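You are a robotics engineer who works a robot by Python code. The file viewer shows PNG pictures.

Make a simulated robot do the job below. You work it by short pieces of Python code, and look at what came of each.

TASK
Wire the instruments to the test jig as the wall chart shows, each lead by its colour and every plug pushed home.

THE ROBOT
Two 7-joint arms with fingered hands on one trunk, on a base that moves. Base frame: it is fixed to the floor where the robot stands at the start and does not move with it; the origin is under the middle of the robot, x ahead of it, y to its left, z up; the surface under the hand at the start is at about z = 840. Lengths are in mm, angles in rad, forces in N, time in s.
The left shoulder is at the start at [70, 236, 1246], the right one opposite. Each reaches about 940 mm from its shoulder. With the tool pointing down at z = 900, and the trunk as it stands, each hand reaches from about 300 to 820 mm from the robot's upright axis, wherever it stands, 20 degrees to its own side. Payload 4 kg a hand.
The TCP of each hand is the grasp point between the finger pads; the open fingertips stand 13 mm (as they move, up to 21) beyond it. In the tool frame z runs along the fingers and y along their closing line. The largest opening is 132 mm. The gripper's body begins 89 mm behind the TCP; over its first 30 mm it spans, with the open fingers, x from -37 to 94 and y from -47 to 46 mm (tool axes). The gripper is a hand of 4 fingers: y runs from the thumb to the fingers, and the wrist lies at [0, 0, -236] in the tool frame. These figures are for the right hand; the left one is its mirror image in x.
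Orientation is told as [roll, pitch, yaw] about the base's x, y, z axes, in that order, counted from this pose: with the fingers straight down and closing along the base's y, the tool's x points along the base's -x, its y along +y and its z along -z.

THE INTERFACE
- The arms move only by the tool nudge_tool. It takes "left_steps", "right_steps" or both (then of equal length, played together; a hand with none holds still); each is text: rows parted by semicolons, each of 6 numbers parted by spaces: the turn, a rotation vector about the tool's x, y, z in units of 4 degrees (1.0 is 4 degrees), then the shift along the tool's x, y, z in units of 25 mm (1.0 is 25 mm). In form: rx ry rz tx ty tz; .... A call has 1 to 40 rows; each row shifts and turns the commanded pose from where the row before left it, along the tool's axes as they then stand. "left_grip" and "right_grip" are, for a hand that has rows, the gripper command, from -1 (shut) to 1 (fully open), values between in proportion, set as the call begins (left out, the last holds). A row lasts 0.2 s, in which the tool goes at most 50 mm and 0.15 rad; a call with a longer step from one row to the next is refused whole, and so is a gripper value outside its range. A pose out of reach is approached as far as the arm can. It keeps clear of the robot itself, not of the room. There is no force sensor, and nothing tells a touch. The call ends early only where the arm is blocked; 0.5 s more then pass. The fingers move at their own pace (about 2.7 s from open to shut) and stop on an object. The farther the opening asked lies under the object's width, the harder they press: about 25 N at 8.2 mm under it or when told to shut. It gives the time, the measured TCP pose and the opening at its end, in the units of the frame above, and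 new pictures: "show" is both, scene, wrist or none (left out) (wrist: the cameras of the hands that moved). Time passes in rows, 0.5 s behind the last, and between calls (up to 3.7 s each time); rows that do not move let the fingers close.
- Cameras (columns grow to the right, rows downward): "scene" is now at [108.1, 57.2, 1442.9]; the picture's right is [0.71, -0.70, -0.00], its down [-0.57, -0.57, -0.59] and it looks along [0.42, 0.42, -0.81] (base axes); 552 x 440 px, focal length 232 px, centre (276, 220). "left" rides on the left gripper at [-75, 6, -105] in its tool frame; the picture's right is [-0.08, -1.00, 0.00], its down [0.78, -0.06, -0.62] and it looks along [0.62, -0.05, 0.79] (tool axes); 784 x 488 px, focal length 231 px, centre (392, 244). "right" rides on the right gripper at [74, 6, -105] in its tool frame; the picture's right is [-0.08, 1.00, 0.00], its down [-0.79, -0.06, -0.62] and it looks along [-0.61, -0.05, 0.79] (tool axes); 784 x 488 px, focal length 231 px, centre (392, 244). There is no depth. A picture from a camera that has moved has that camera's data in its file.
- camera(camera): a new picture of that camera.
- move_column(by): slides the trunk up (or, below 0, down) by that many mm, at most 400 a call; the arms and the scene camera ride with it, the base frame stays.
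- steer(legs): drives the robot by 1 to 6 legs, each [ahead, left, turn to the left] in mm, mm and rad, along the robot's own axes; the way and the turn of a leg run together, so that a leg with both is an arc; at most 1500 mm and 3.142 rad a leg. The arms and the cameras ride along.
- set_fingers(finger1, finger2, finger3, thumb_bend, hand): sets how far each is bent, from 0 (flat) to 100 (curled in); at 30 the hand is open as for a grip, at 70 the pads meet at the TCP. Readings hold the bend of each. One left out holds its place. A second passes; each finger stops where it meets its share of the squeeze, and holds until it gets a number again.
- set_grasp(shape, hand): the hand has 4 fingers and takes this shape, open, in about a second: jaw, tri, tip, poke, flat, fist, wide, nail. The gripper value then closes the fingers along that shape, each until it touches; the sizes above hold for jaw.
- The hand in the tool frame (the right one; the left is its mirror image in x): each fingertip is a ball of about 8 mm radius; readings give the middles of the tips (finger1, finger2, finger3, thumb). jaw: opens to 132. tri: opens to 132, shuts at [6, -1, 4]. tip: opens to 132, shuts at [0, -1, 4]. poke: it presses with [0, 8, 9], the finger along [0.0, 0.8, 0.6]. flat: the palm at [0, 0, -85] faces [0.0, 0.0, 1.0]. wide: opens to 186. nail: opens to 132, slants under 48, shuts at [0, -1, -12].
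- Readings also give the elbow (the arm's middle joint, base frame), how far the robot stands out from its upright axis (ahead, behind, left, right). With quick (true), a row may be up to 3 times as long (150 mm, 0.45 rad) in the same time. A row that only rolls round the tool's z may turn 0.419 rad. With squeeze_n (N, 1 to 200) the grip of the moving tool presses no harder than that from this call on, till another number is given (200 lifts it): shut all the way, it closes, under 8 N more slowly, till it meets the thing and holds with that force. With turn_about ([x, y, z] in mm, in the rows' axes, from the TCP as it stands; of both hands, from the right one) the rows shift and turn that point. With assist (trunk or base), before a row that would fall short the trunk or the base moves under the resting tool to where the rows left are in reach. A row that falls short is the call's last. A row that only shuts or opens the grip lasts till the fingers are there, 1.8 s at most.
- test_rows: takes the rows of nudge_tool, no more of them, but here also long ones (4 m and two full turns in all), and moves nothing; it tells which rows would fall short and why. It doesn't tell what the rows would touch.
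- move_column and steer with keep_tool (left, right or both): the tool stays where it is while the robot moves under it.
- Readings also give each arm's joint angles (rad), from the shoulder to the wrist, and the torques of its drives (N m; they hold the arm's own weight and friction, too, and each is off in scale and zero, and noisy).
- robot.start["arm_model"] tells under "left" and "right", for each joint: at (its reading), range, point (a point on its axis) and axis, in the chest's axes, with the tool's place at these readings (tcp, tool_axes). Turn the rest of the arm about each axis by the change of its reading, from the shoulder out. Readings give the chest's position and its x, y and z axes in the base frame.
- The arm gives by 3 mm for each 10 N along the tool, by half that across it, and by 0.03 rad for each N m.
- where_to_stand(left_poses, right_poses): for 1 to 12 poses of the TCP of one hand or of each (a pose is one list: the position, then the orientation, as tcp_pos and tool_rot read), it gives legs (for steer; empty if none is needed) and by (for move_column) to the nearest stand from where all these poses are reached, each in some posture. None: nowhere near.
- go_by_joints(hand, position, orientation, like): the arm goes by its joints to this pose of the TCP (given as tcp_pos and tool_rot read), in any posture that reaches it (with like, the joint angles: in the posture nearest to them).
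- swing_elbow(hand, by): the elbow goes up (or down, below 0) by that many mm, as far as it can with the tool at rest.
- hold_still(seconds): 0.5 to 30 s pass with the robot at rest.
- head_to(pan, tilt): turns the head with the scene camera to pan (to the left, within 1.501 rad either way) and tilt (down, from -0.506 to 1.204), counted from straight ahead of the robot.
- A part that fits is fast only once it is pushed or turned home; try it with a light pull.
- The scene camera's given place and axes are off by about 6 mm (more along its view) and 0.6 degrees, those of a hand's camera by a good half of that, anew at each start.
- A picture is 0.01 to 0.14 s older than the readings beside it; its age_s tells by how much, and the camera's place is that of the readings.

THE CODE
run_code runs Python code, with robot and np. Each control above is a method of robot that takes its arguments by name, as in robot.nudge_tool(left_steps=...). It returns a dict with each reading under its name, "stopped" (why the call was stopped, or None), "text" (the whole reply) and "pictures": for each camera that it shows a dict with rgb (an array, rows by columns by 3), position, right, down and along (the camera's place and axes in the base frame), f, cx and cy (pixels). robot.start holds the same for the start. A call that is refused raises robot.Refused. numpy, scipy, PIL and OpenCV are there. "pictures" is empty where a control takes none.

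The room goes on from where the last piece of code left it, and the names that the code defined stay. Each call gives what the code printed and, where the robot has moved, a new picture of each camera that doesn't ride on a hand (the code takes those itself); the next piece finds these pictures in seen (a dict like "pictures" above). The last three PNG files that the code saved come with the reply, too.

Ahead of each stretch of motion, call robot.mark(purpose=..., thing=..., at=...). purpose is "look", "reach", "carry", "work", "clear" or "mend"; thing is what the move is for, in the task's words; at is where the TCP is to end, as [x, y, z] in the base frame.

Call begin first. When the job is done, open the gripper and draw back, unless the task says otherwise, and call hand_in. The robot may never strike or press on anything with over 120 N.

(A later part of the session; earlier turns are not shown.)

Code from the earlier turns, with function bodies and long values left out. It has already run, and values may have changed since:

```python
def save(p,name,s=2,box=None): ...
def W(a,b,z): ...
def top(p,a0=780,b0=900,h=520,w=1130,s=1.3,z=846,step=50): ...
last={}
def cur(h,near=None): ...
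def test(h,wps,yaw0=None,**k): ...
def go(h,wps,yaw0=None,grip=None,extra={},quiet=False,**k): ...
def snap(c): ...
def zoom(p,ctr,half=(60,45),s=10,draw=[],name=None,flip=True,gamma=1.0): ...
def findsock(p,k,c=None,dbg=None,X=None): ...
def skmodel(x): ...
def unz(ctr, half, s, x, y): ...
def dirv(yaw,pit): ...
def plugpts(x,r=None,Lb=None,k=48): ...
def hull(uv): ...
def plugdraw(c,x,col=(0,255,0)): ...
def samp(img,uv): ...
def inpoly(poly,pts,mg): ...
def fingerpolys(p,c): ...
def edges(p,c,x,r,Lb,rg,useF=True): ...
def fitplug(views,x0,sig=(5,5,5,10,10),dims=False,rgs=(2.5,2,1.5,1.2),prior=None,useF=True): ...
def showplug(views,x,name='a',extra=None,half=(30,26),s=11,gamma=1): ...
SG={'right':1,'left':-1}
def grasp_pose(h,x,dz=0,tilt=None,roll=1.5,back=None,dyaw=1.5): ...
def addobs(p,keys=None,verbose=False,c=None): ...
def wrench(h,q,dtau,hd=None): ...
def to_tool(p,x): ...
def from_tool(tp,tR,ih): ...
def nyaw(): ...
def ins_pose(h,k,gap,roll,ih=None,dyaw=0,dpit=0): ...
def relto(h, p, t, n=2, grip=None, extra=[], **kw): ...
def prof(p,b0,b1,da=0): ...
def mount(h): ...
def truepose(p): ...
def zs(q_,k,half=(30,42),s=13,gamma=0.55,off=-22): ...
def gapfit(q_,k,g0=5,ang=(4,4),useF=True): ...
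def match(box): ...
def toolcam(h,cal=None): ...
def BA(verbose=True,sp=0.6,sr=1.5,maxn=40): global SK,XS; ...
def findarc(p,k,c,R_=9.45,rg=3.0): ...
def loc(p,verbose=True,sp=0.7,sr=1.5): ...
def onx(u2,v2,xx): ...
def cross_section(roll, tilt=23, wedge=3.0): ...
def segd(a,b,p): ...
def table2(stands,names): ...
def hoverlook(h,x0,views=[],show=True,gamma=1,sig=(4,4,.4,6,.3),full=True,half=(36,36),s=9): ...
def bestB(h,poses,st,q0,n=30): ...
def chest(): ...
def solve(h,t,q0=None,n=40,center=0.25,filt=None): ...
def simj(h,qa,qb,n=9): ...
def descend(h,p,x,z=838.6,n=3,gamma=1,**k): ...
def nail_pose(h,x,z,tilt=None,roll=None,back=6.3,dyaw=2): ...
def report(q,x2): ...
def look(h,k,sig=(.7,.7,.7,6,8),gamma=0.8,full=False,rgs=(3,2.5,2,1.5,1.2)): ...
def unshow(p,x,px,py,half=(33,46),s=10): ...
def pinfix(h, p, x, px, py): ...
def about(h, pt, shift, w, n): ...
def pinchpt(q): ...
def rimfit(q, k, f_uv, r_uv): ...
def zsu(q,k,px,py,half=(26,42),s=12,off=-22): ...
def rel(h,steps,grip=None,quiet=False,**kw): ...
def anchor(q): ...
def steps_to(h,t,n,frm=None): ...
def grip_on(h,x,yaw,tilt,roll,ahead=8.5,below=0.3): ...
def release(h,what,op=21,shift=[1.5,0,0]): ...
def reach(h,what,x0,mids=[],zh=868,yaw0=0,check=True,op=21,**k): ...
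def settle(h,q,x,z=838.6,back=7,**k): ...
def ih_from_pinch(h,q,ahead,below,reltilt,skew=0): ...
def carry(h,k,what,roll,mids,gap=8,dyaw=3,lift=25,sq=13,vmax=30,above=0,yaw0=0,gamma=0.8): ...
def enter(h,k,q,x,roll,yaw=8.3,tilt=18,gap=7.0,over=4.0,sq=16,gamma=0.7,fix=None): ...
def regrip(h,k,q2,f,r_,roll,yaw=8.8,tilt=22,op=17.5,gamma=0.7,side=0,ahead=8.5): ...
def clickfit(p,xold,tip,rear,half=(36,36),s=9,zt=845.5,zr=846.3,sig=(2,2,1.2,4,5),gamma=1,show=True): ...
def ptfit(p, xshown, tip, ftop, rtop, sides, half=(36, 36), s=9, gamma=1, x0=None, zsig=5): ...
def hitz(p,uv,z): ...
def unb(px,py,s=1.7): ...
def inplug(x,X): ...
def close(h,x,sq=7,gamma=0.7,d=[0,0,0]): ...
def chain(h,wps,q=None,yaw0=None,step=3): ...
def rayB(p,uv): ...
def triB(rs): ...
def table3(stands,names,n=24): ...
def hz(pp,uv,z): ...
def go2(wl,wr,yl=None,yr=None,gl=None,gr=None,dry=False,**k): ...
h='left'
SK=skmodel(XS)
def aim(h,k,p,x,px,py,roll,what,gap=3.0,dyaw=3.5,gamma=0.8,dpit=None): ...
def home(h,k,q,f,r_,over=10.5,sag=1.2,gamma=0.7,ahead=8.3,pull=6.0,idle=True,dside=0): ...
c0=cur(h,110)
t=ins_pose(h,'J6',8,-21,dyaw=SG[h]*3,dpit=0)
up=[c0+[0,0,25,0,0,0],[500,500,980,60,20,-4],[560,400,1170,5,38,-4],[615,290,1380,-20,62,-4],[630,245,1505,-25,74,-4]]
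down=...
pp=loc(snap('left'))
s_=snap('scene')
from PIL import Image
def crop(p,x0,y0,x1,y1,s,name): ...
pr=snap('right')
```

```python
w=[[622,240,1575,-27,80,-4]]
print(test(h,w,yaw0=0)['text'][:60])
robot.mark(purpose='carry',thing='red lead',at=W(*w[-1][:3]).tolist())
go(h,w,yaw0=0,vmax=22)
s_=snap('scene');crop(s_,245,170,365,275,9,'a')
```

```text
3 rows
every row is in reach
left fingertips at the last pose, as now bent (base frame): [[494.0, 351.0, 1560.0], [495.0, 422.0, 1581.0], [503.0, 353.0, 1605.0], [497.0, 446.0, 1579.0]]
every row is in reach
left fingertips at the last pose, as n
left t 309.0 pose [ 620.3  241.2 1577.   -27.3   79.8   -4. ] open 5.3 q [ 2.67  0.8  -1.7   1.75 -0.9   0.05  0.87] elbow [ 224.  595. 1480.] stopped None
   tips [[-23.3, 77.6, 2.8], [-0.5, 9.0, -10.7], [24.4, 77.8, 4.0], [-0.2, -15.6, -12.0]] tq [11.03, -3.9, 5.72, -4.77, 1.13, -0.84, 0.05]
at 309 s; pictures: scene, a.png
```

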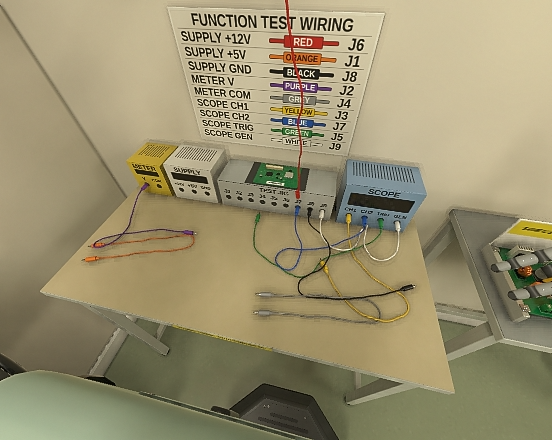

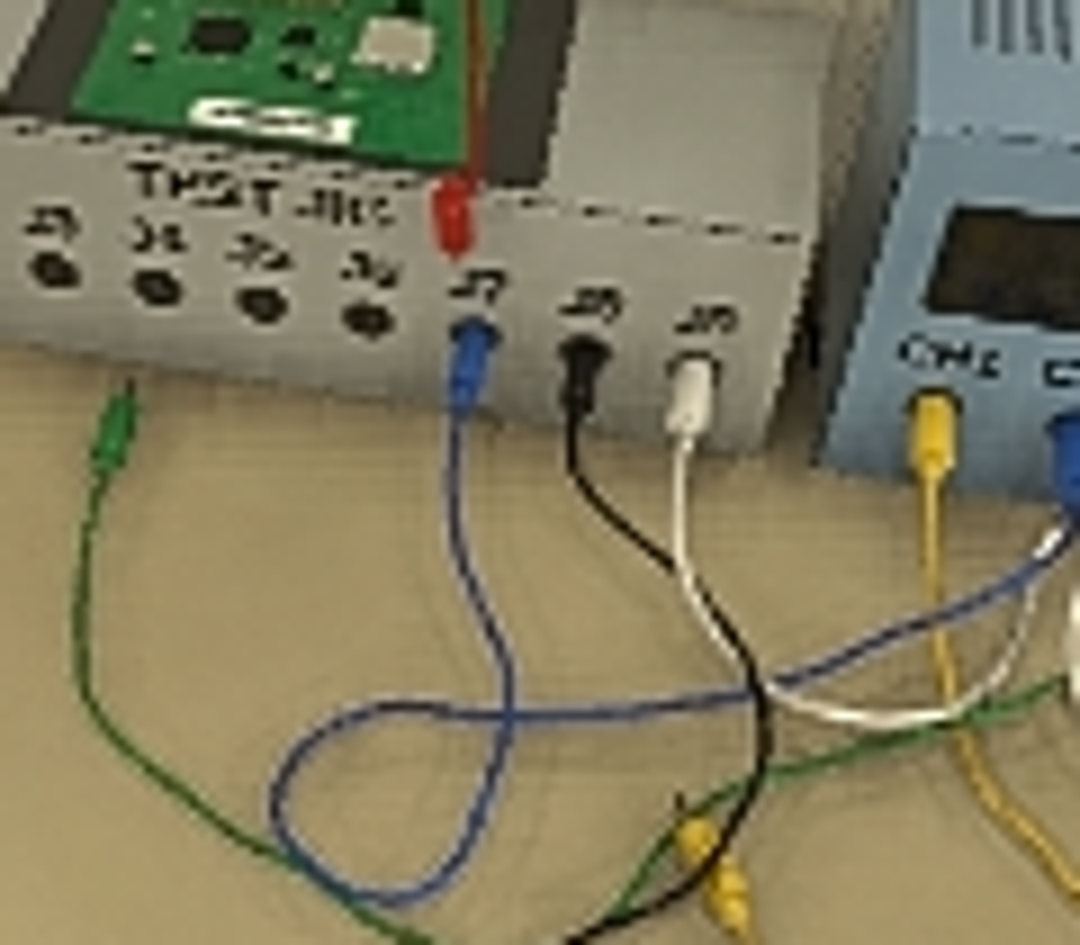

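```python
t=ins_pose(h,'J6',8,-21,dyaw=SG[h]*3,dpit=0)
for y1,ti in [(-15,62),(-30,66)]:
    down=[[530,290,1550,-28,74,-4],[462,350,1490,y1,ti,-4],[470,460,1380,y1,ti-8,-4],[545,485,1295,y1+5,48,-6],[595,400,1190,-15,38,-10],[610,290,1070,-12,28,-14],[650,242,960,-10,20,-19],t+[-22,0,10,0,0,0],t]
    chain(h,down,yaw0=0,step=2);print()
print(robot.start['arm_model']['left'] if False else [j['range'] for j in robot.start['arm_model']['left']['joints']] if 'joints' in robot.start['arm_model']['left'] else robot.start['arm_model']['left'].keys())
```

```text
[ 599.  253. 1571.  -27.   78.   -4.] [ 2.59  0.85 -1.54  1.79 -1.03  0.05  0.84] 0.38 [ 234.  605. 1464.]
[ 530.  292. 1547.  -27.   73.   -4.] [ 2.64  0.97 -1.42  1.92 -1.23  0.18  0.88] 0.23 [ 205.  635. 1444.]
[ 476.  338. 1502.  -18.   64.   -4.] [ 2.84  1.02 -1.52  2.04 -1.44  0.32  1.01] 0.03 [ 163.  644. 1449.]
[ 465.  395. 1445.  -15.   59.   -4.] [ 2.94  1.18 -1.69  2.15 -1.44  0.37  0.95] -1.0 [ 138.  675. 1405.]
[ 473.  452. 1385.  -15.   54.   -4.] [ 2.94  1.35 -1.81  2.18 -1.44  0.35  0.79] -1.0 [ 131.  698. 1350.]
[ 521.  477. 1322.  -12.   50.   -5.] [ 2.88  1.37 -1.94  2.15 -1.44  0.26  0.73] 0.03 [ 138.  701. 1339.]
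[ 562.  455. 1258.  -12.   45.   -7.] [ 2.49  1.33 -1.77  2.12 -1.35  0.18  0.75] 0.12 [ 175.  695. 1335.]
[ 590.  405. 1197.  -14.   39.  -10.] [ 2.35  1.21 -1.84  2.09 -1.2   0.15  0.79] 0.26 [ 215.  680. 1348.]
[ 602.  350. 1136.  -14.   33.  -12.] [ 2.21  1.07 -1.88  2.08 -1.1   0.09  0.91] 0.37 [ 262.  656. 1356.]
[ 611.  296. 1074.  -12.   28.  -14.] [ 2.07  0.92 -1.9   2.03 -1.01  0.03  1.01] 0.45 [ 313.  621. 1352.]
[ 635.  260. 1002.  -11.   23.  -17.] [ 1.88  0.78 -1.9   1.86 -0.92  0.03  0.99] 0.54 [ 359.  588. 1320.]
[657. 238. 926.  -9.  18. -20.] [ 1.69  0.67 -1.89  1.64 -0.86  0.08  0.9 ] 0.61 [ 391.  556. 1275.]
[686. 234. 879.  -9.  15. -21.] [ 1.58  0.57 -1.87  1.41 -0.83  0.14  0.79] 0.63 [ 409.  526. 1242.]

[ 599.  253. 1571.  -27.   78.   -4.] [ 2.59  0.85 -1.54  1.79 -1.03  0.05  0.84] 0.38 [ 234.  605. 1464.]
[ 530.  292. 1547.  -28.   74.   -4.] [ 2.62  0.99 -1.41  1.92 -1.22  0.18  0.87] 0.25 [ 206.  638. 1440.]
[ 476.  338. 1502.  -30.   68.   -4.] [ 2.67  1.15 -1.36  2.04 -1.33  0.37  0.83] 0.14 [ 174.  669. 1404.]
[ 465.  395. 1445.  -30.   63.   -4.] [ 2.62  1.32 -1.35  2.1  -1.41  0.46  0.68] 0.06 [ 154.  694. 1353.]
[ 473.  452. 1385.  -30.   58.   -4.] [ 2.73  1.47 -1.58  2.1  -1.44  0.49  0.49] 0.03 [ 130.  708. 1310.]
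[ 521.  477. 1322.  -27.   51.   -5.] [ 2.5   1.45 -1.56  2.03 -1.42  0.4   0.4 ] 0.04 [ 145.  707. 1306.]
[ 562.  455. 1258.  -22.   45.   -7.] [ 2.39  1.37 -1.68  2.04 -1.33  0.28  0.53] 0.14 [ 174.  699. 1321.]
[ 590.  405. 1197.  -16.   39.  -10.] [ 2.32  1.22 -1.81  2.08 -1.21  0.17  0.75] 0.26 [ 215.  681. 1343.]
[ 602.  350. 1136.  -14.   33.  -12.] [ 2.21  1.07 -1.87  2.08 -1.1   0.09  0.91] 0.36 [ 262.  656. 1355.]
[ 611.  296. 1074.  -12.   28.  -14.] [ 2.06  0.92 -1.9   2.03 -1.01  0.03  1.01] 0.45 [ 314.  622. 1352.]
[ 635.  260. 1002.  -11.   23.  -17.] [ 1.88  0.78 -1.9   1.86 -0.92  0.03  0.99] 0.54 [ 359.  588. 1320.]
[657. 238. 926.  -9.  18. -20.] [ 1.69  0.67 -1.89  1.64 -0.86  0.08  0.9 ] 0.61 [ 391.  556. 1275.]
[686. 234. 879.  -9.  15. -21.] [ 1.58  0.57 -1.87  1.41 -0.83  0.14  0.79] 0.63 [ 409.  526. 1242.]

dict_keys(['at', 'range', 'point', 'axis', 'slides', 'tcp', 'tool_axes'])
at 309 s; pictures: none, as the robot has not moved
```

```python
down=[[535,285,1550,-30,78,-4],[468,345,1490,-35,75,-4],[472,450,1385,-35,69,-4],[548,475,1300,-30,58,-6],[596,398,1190,-20,43,-10],[610,290,1070,-13,30,-14],[650,242,960,-10,20,-19],t+[-22,0,10,0,0,0],t]
chain(h,down,yaw0=0,step=2)
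r=test(h,down,yaw0=0,vmax=30)
```

```text
[ 599.  252. 1570.  -28.   79.   -4.] [ 2.58  0.86 -1.53  1.8  -1.01  0.03  0.84] 0.39 [ 235.  608. 1461.]
[ 531.  290. 1545.  -30.   78.   -4.] [ 2.54  1.04 -1.35  1.99 -1.14  0.13  0.86] 0.32 [ 209.  650. 1419.]
[ 480.  335. 1500.  -34.   75.   -4.] [ 2.48  1.27 -1.22  2.14 -1.18  0.3   0.81] 0.28 [ 175.  688. 1360.]
[ 470.  392. 1443.  -35.   72.   -4.] [ 2.33  1.47 -1.12  2.2  -1.19  0.41  0.66] 0.27 [ 137.  709. 1301.]
[ 478.  447. 1383.  -35.   68.   -4.] [ 2.09  1.64 -1.03  2.19 -1.17  0.48  0.46] 0.3 [  97.  714. 1264.]
[ 528.  468. 1323.  -31.   61.   -5.] [ 1.89  1.59 -1.04  2.11 -1.19  0.39  0.36] 0.27 [ 117.  714. 1271.]
[ 567.  445. 1257.  -26.   52.   -8.] [ 1.88  1.46 -1.17  2.11 -1.23  0.23  0.46] 0.23 [ 163.  707. 1281.]
[ 592.  400. 1194.  -21.   44.  -10.] [ 1.98  1.29 -1.45  2.11 -1.21  0.1   0.65] 0.26 [ 215.  691. 1303.]
[ 603.  347. 1133.  -17.   37.  -12.] [ 2.04  1.13 -1.7   2.11 -1.12  0.03  0.84] 0.35 [ 261.  665. 1326.]
[ 612.  294. 1071.  -13.   30.  -14.] [ 2.    0.94 -1.83  2.05 -1.02 -0.01  0.98] 0.44 [ 313.  627. 1336.]
[ 635.  260. 1000.  -11.   24.  -17.] [ 1.85  0.79 -1.88  1.86 -0.93  0.01  0.97] 0.54 [ 359.  590. 1314.]
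[657. 238. 925.  -9.  18. -20.] [ 1.68  0.67 -1.88  1.64 -0.86  0.07  0.9 ] 0.6 [ 392.  556. 1272.]
[686. 234. 879.  -9.  15. -21.] [ 1.58  0.57 -1.87  1.41 -0.84  0.14  0.79] 0.63 [ 409.  527. 1242.]
34 rows
every row is in reach
left fingertips at the last pose, as now bent (base frame): [[567.0, 365.0, 900.0], [573.0, 439.0, 894.0], [610.0, 377.0, 911.0], [569.0, 461.0, 886.0]]
at 313 s; pictures: scene
```

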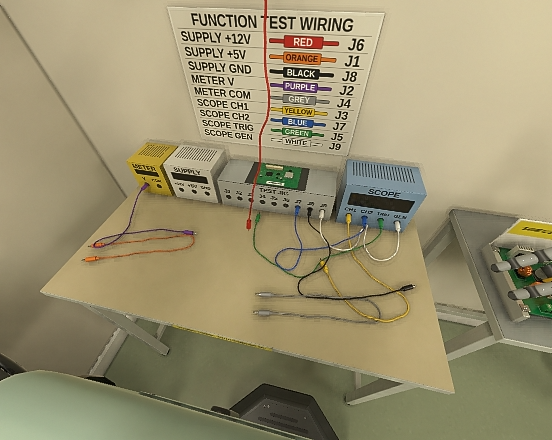

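```python
down=[[535,275,1545,-27,78,-4],[475,330,1485,-26,73,-4],[478,425,1385,-24,66,-4],[552,455,1300,-22,56,-6],[596,388,1190,-18,42,-10],[610,288,1070,-13,30,-14],[650,242,960,-10,20,-19],t+[-22,0,10,0,0,0],t]
import io,contextlib
buf=io.StringIO()
with contextlib.redirect_stdout(buf): chain(h,down,yaw0=0,step=2)
print('\n'.join(buf.getvalue().split('\n')[2:8]))
r=test(h,down,yaw0=0,vmax=30)
if r['text'].startswith('every row'):
    robot.mark(purpose='carry',thing='red plug to J6',at=W(*t[:3]).tolist())
    go(h,down,yaw0=0,vmax=30)
    p,x,e=look(h,'J6',full=True)
    save(top(snap('scene')),'c',1)
```

```text
[ 482.  327. 1488.  -26.   73.   -4.] [ 2.6   1.18 -1.3   2.19 -1.29  0.21  0.97] 0.18 [ 177.  675. 1389.]
[ 477.  384. 1428.  -25.   69.   -4.] [ 2.5   1.38 -1.25  2.28 -1.33  0.28  0.85] 0.14 [ 152.  700. 1332.]
[ 495.  432. 1366.  -24.   64.   -4.] [ 2.31  1.51 -1.21  2.27 -1.32  0.28  0.68] 0.14 [ 132.  711. 1291.]
[ 546.  449. 1304.  -22.   56.   -6.] [ 2.17  1.48 -1.32  2.17 -1.28  0.21  0.58] 0.19 [ 150.  708. 1291.]
[ 578.  416. 1236.  -20.   48.   -8.] [ 2.16  1.35 -1.52  2.15 -1.23  0.13  0.67] 0.24 [ 190.  697. 1310.]
[ 598.  371. 1169.  -17.   40.  -11.] [ 2.15  1.19 -1.71  2.12 -1.14  0.07  0.8 ] 0.32 [ 236.  676. 1332.]
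33 rows
every row is in reach
left fingertips at the last pose, as now bent (base frame): [[567.0, 365.0, 901.0], [573.0, 439.0, 894.0], [610.0, 377.0, 912.0], [568.0, 461.0, 887.0]]
left t 323.8 pose [688.9 232.7 881.9  -9.3  15.5 -21.3] open 4.9 q [ 1.64  0.56 -1.95  1.44 -0.78  0.17  0.84] elbow [ 408.  529. 1254.] stopped None
   tips [[-23.0, 79.4, 3.3], [-0.5, 9.0, -10.7], [24.4, 77.8, 4.0], [-0.2, -15.6, -12.0]] tq [20.5, 0.12, 7.24, -0.75, 0.76, 0.01, 0.02]
loc [ 0.19  0.49  0.8  -1.05 -0.11  0.38] {'J2': [-0.0, -0.1], 'J3': [0.1, 0.1], 'J5*': [-0.0, -0.1], 'J6*': [-0.1, 0.0], 'J7*': [-0.2, 0.0], 'J9*': [0.1, 0.2]}
moved in hand [-0.4  -0.13  0.34  0.24  4.47] sd [0.45 0.17 0.36 0.36 0.81]
true [687.92 232.57 882.72] plug [691.17 237.05 888.53  -3.9    4.63] ahead of pinch 5.4 side 0.4 below 4.2 skew -3.3 rel tilt 9.2
tip - socket [-6.8  -1.53  5.85]
at 324 s; pictures: scene, a.png, b.png, c.png
```

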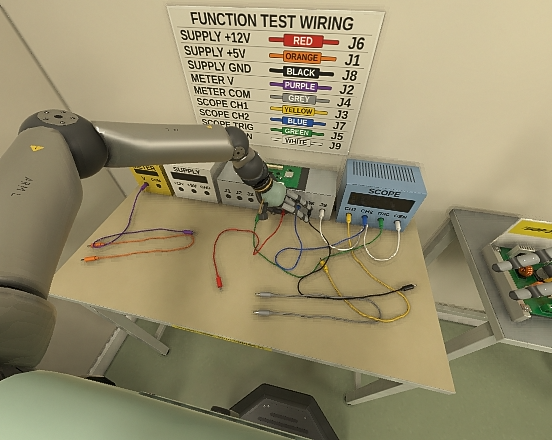

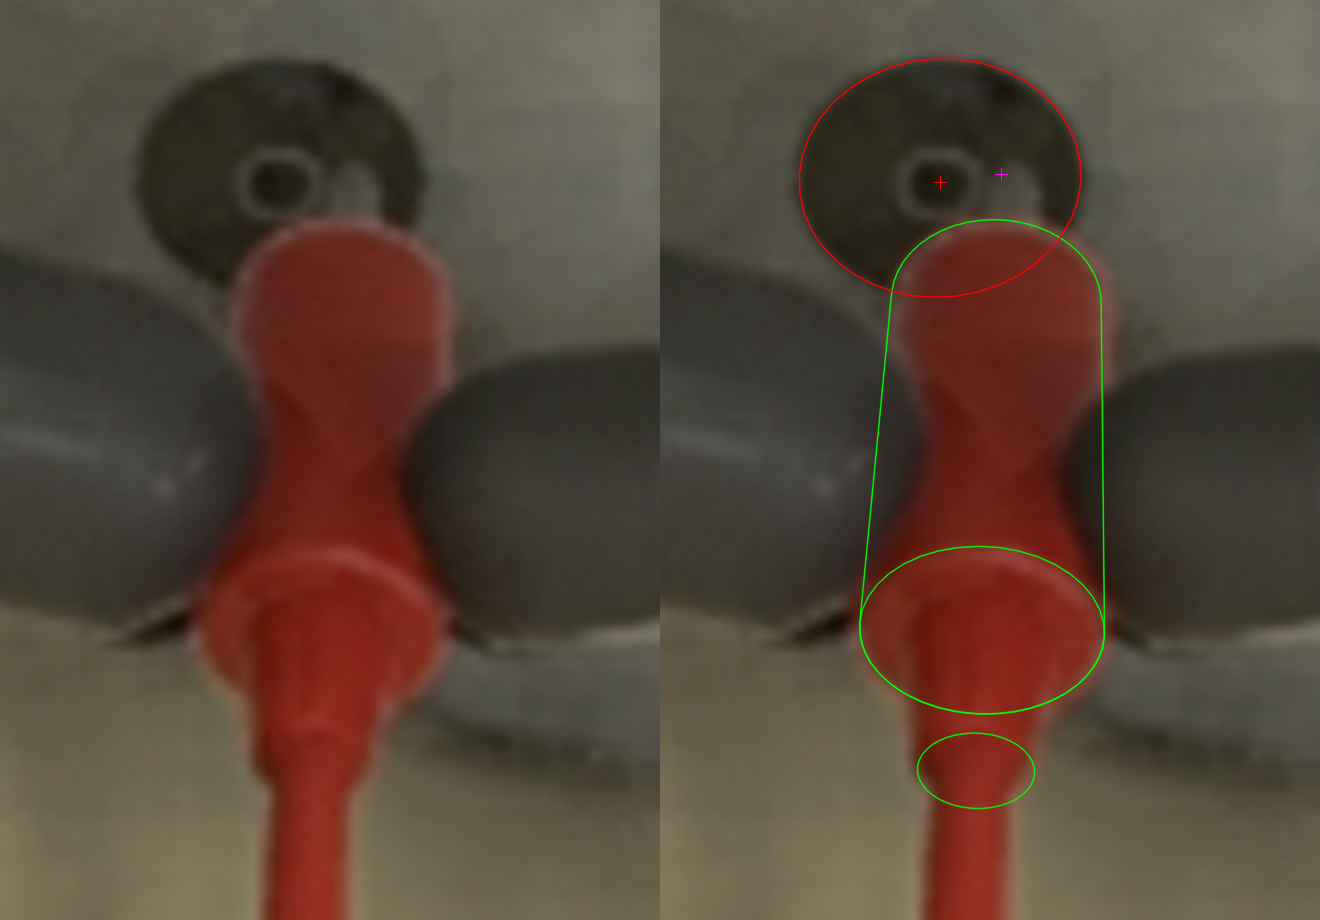

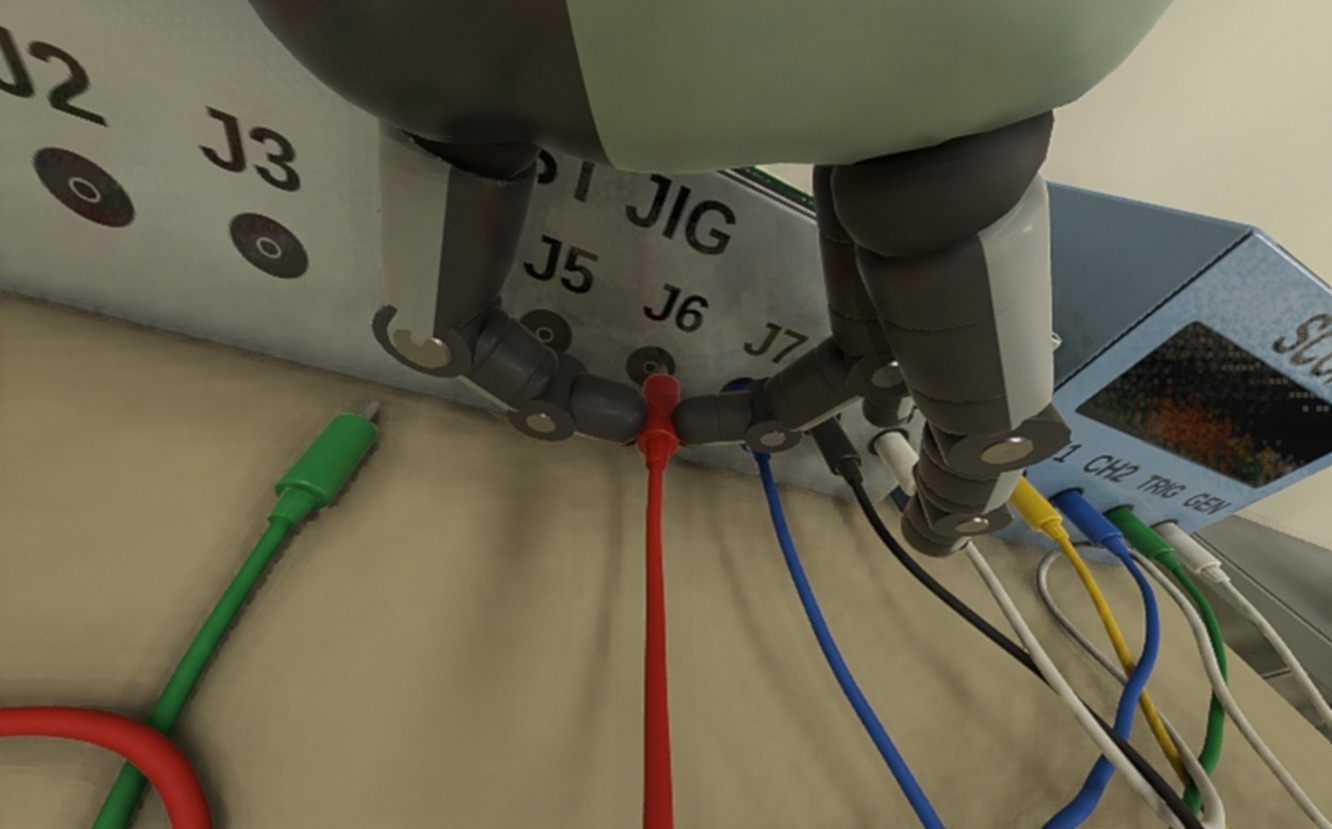

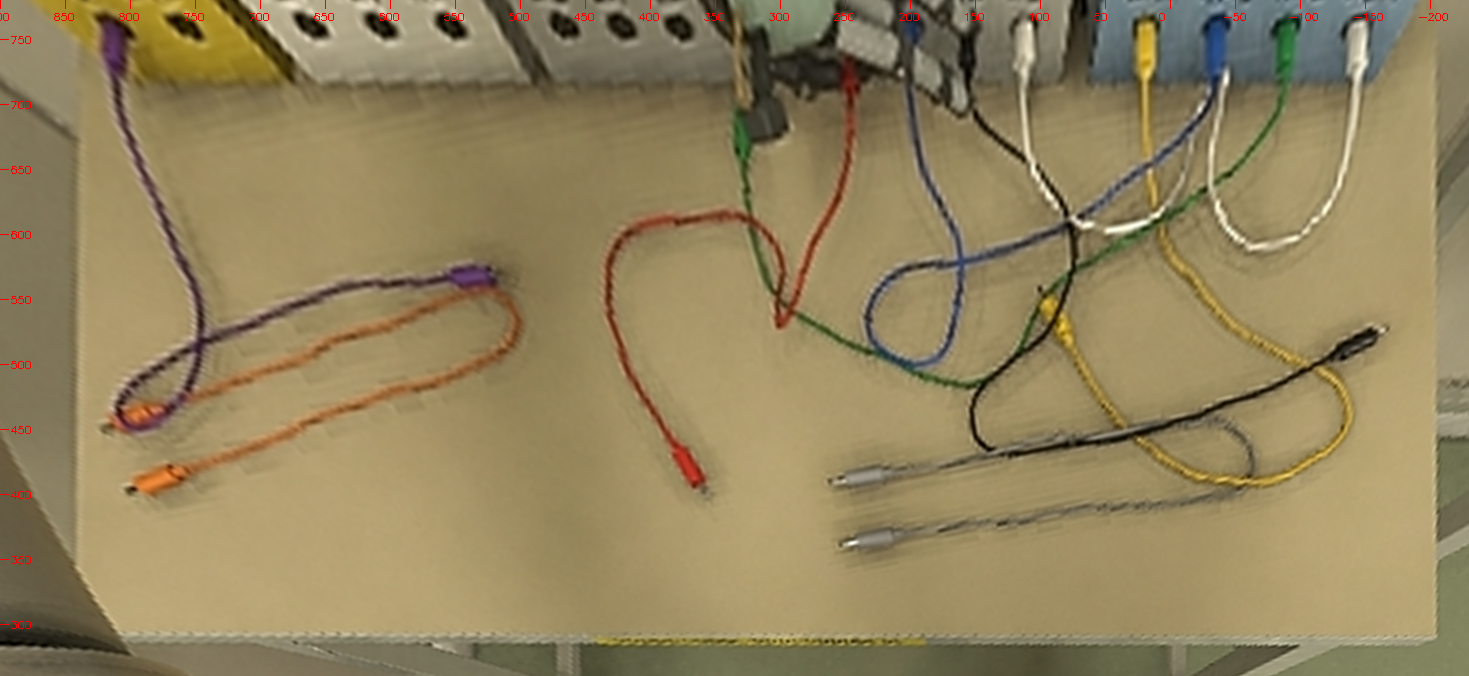

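```python
p,x=aim(h,'J6',p,x,352,179,-21,'red plug into J6',dpit=3.5)
```

```text
plug [691.15 236.8  888.51  -4.99   4.55] tip [717.22 234.52 890.59]
delta [ 3.74  2.04 -5.29] [691.66 234.61 877.43  -8.24  14.36 -21.  ]
left t 324.7 pose [692.7 234.5 876.3  -8.1  14.4 -20.6] open 4.9 q [ 1.64  0.54 -1.96  1.41 -0.79  0.18  0.85] elbow [ 414.  522. 1252.] stopped None
   tips [[-23.0, 79.4, 3.3], [-0.5, 9.0, -10.7], [24.4, 77.8, 4.0], [-0.2, -15.6, -12.0]] tq [20.82, 0.21, 7.15, -0.6, 0.65, 0.0, 0.0]
tip - socket [-2.09  0.04 -0.47] [695.85 238.76 882.65  -4.2    3.67]
at 325 s; pictures: scene, a.png
```

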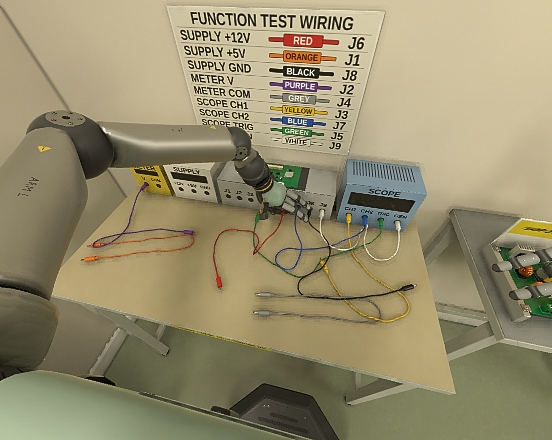

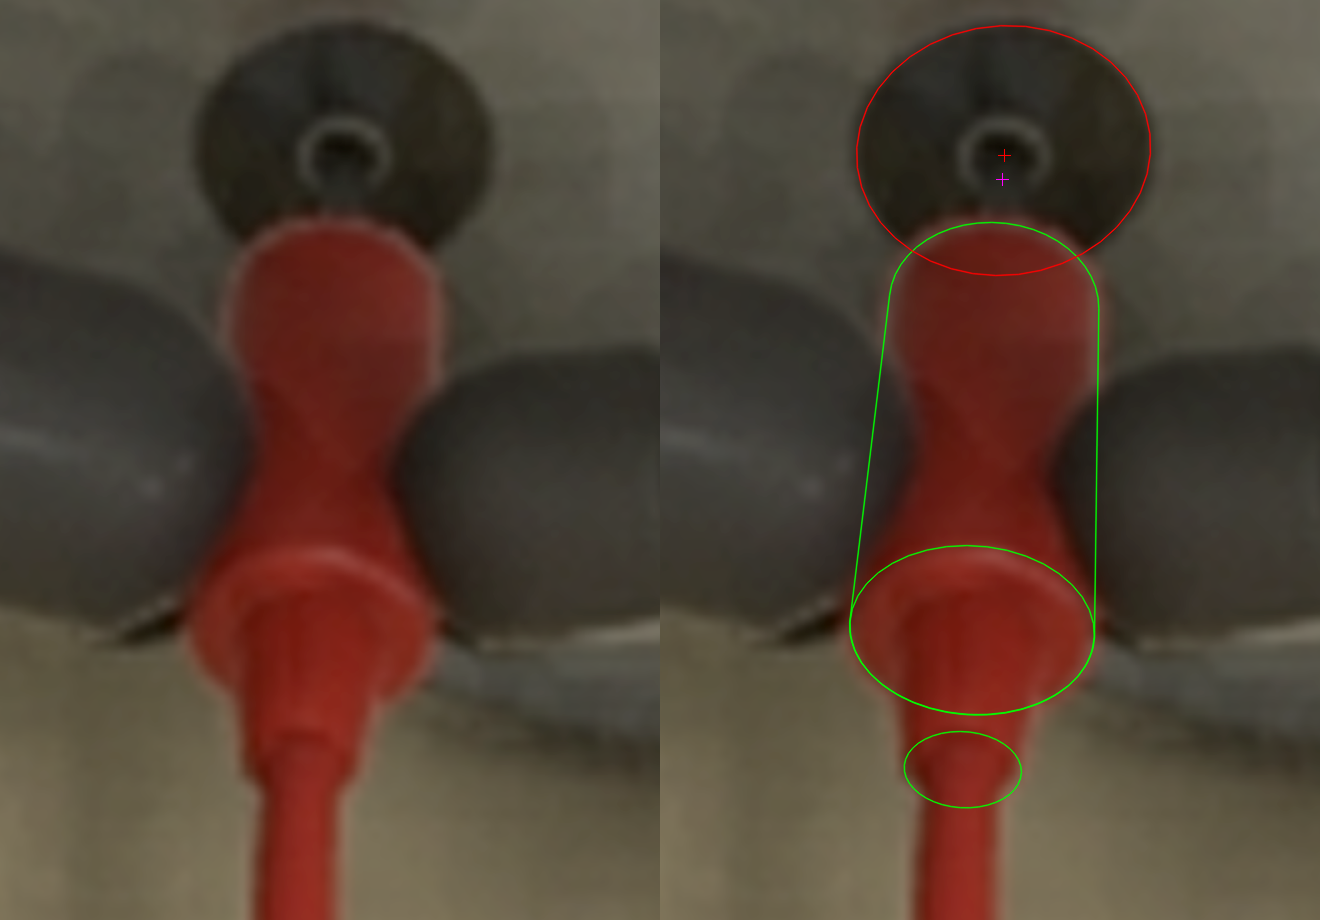

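```python
p2=enter(h,'J6',p,x,-21,yaw=8.5,tilt=18)
```

```text
left t 326.1 pose [699.9 233.7 879.2  -8.6  17.6 -21.2] open 4.7 q [ 1.62  0.56 -1.96  1.42 -0.74  0.14  0.84] elbow [ 410.  526. 1252.] stopped None
   tips [[-23.5, 78.3, 3.8], [-0.5, 9.0, -10.7], [24.4, 77.8, 4.0], [-0.2, -15.6, -12.0]] tq [22.64, 0.11, 9.02, -2.44, 2.07, -1.25, -0.07]
[700.59 233.78 878.15] cmd [704.91 232.54 880.54] [26.0, 74.0, 26.0, 89.0]
at 326 s; pictures: scene, a.png
```

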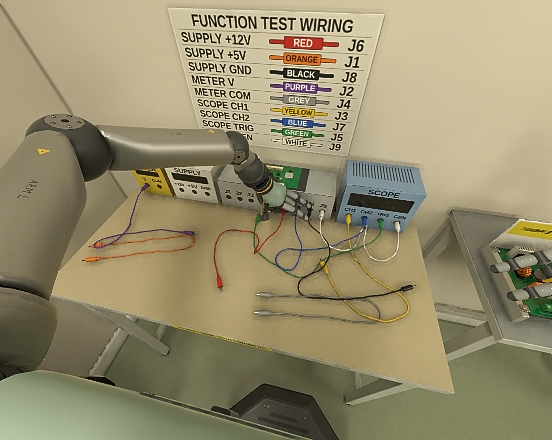

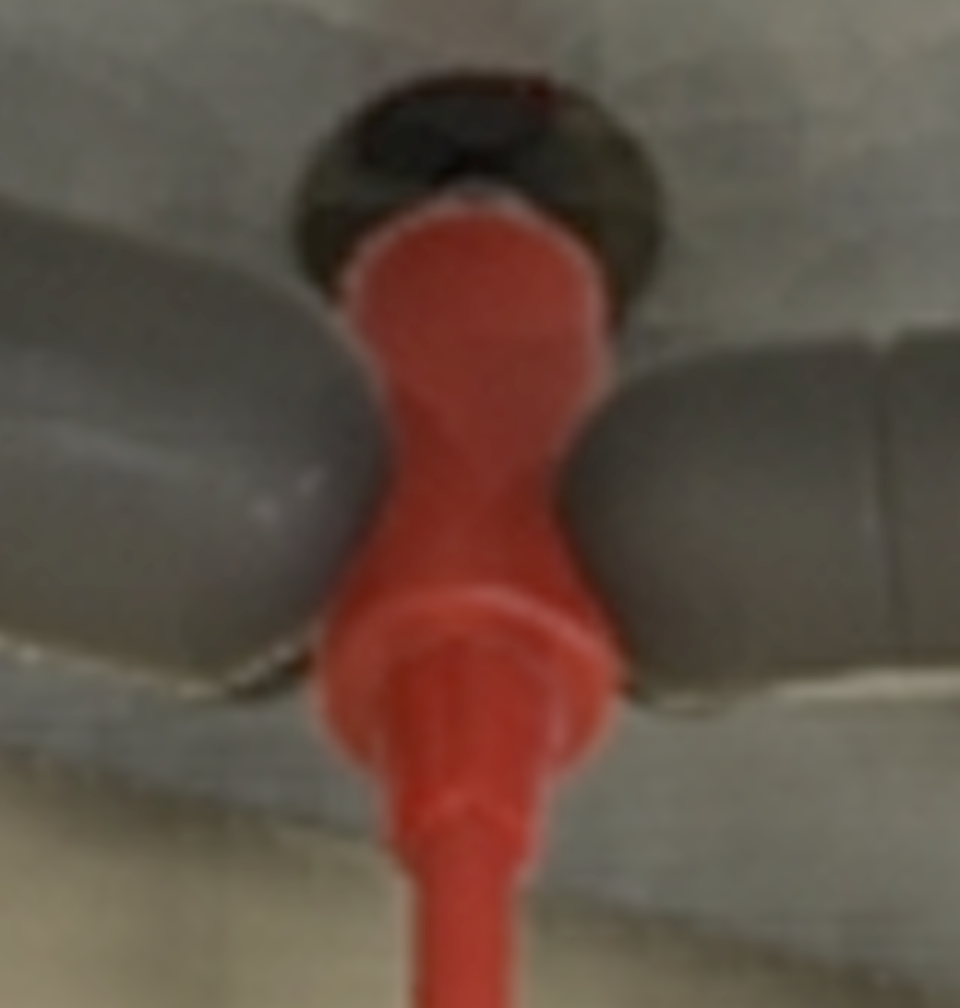

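```python
xr=rimfit(p2,'J6',zsu(p2,'J6',475,197,(40,42)),zsu(p2,'J6',473,597,(40,42)));report(p2,xr);print('gap',SK['J6'][0]-xr[0]-13.25)
```

```text
gap 5.4 yaw -1.5 pitch 6.2 res [-0.08 -0.    0.    0.  ]
true [700.59 233.78 878.15] plug [705.55 237.29 882.79  -1.51   6.19] ahead of pinch 7.3 side 0.8 below 6.0 skew -4.4 rel tilt 9.3
gap 5.272742662493897
at 326 s; pictures: none, as the robot has not moved
```

```python
p4=regrip(h,'J6',p2,(475,197),(473,597),-21,yaw=8.5,tilt=22)
save(p4['rgb'][::-1,::-1],'b',1.7)
```

```text
gap 5.4 yaw -1.5 pitch 6.2 res [-0.08 -0.    0.    0.  ]
true [700.59 233.78 878.15] plug [705.55 237.29 882.79  -1.51   6.19] ahead of pinch 7.3 side 0.8 below 6.0 skew -4.4 rel tilt 9.3
left t 327.9 pose [698.1 232.8 872.1  -8.4  21.9 -21. ] open 17.7 q [ 1.6   0.6  -1.96  1.5  -0.68  0.02  0.86] elbow [ 406.  540. 1244.] stopped None
   tips [[-23.3, 102.5, -13.0], [-0.5, 16.8, -11.6], [23.3, 103.1, -12.1], [0.2, -19.0, -12.3]] tq [20.22, 0.16, 7.34, -0.47, 0.85, 0.06, -0.02]
true [699.22 232.88 871.91] miss [ 1.61 -1.1   1.28]
at 328 s; pictures: scene, a.png, b.png
```

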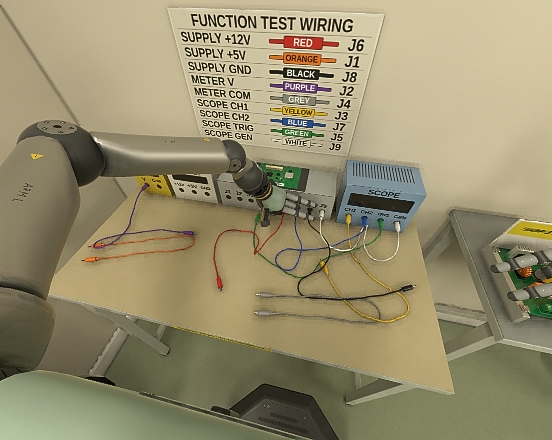

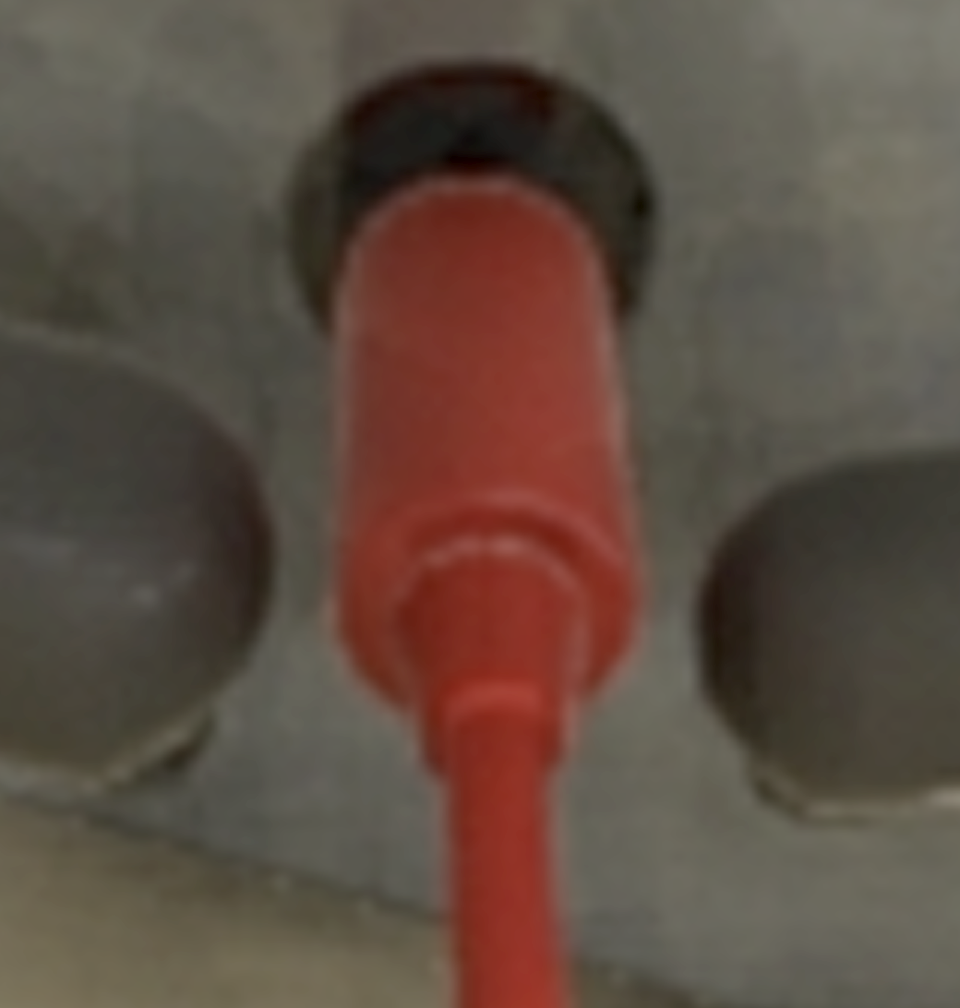

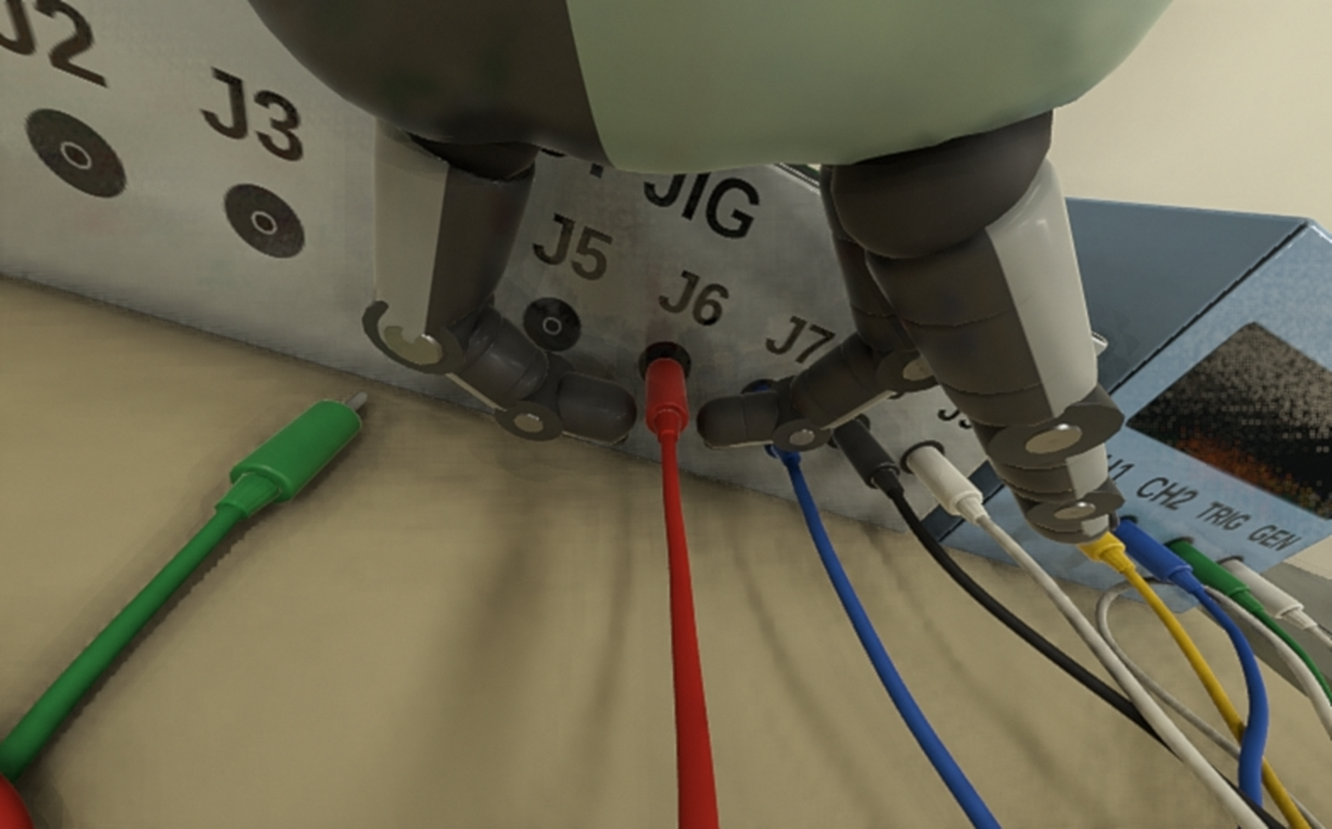

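```python
p6,p8=home(h,'J6',p4,(474,176),(487,499))
```

```text
gap 5.7 yaw -1.4 pitch 3.5 res [-0.03  0.    0.   -0.  ]
true [699.22 232.88 871.91] plug [705.13 237.28 883.66  -1.44   3.45] ahead of pinch 9.9 side 0.6 below -0.8 skew -5.3 rel tilt 16.0
fix [ 1.37 -1.12  1.83]
home at [708.04 231.57 875.37]
idle finger 3 clear -3.2016877816914757 [18.0, 74.0, 19.0, 89.0]
left t 332.5 pose [709.  230.8 873.7  -9.   21.7 -21.1] open 86.3 q [ 1.59  0.57 -1.95  1.44 -0.68  0.06  0.83] elbow [ 412.  529. 1243.] stopped None
   tips [[-22.7, 84.3, 2.0], [0.2, 9.3, -11.1], [23.4, 89.0, -1.0], [0.1, -14.4, -13.2]] tq [28.71, 0.6, 11.93, -6.91, 4.09, -3.68, 0.25]
[709.47 231.16 873.36] [19.0, 74.0, 14.0, 90.0]
left t 333.6 pose [708.3 230.5 872.5  -8.7  22.2 -21.5] open 81.6 q [ 1.59  0.59 -1.94  1.47 -0.68  0.03  0.84] elbow [ 407.  536. 1245.] stopped None
   tips [[-22.7, 78.0, 4.3], [0.2, 9.3, -11.1], [23.2, 100.5, -9.5], [0.1, -14.4, -13.2]] tq [19.77, -1.3, 7.85, 1.68, 0.58, 1.35, -0.05]
[708.21 230.47 873.97]
at 334 s; pictures: scene, a.png
```

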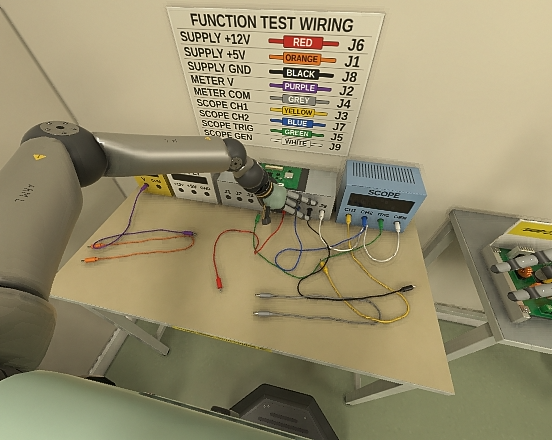

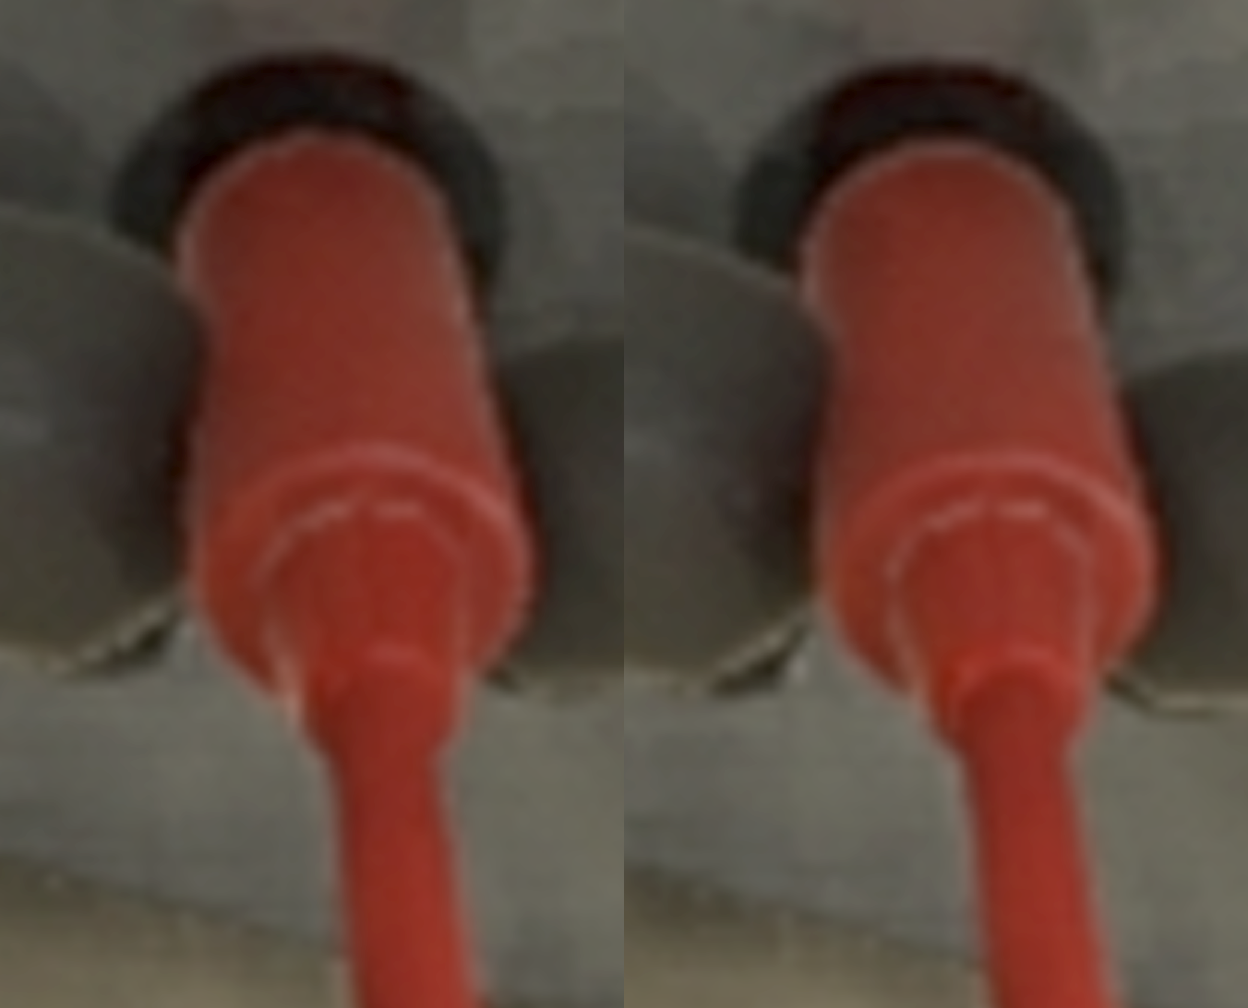

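```python
for q_,f,r_ in [(p6,(322,131),(372,450)),(p8,(950-624,143),(998-624,457))]:
    xr=rimfit(q_,'J6',zsu(q_,'J6',*f,(26,42)),zsu(q_,'J6',*r_,(26,42)));report(q_,xr);print('gap',SK['J6'][0]-xr[0]-13.25)
pp=loc(snap(h));save(pp['rgb'][::-1,::-1],'b',1.7)
tp,tR=truepose(pp);print(tp+np.array(last['left_fingertips'])@tR.T, last['left_bend'])
zoom(pp,(340,250),(110,60),6,name='a',gamma=0.7)
```

```text
gap 1.8 yaw 1.0 pitch -1.0 res [ 0.27 -0.02 -0.    0.  ]
true [709.47 231.16 873.36] plug [709.05 236.55 885.07   0.98  -1.03] ahead of pinch 3.0 side 1.6 below -1.4 skew -9.8 rel tilt 18.9
gap 1.7767968926773392
gap 2.4 yaw 2.1 pitch -1.3 res [ 0.42 -0.03 -0.01  0.  ]
true [708.21 230.47 873.97] plug [708.47 236.22 885.15   2.14  -1.29] ahead of pinch 3.7 side 1.2 below -1.0 skew -10.3 rel tilt 19.1
gap 2.3540858591303504
loc [-0.84 -0.02 -0.05 -1.14 -0.03 -0.98] {'J2*': [0.0, 0.1], 'J3': [0.0, -0.0], 'J4*': [-0.4, -0.2], 'J5*': [0.2, -0.0], 'J6*': [0.1, -0.0], 'J8*': [0.2, 0.1], 'CH1*': [-0.3, 0.1], 'CH2*': [-0.1, -0.1]}
[[677.56 157.01 890.81]
 [703.52 226.24 887.02]
 [712.97 141.64 927.05]
 [706.02 248.88 880.13]] [24.0, 73.0, 2.0, 89.0]
at 334 s; pictures: b.png, a.png
```

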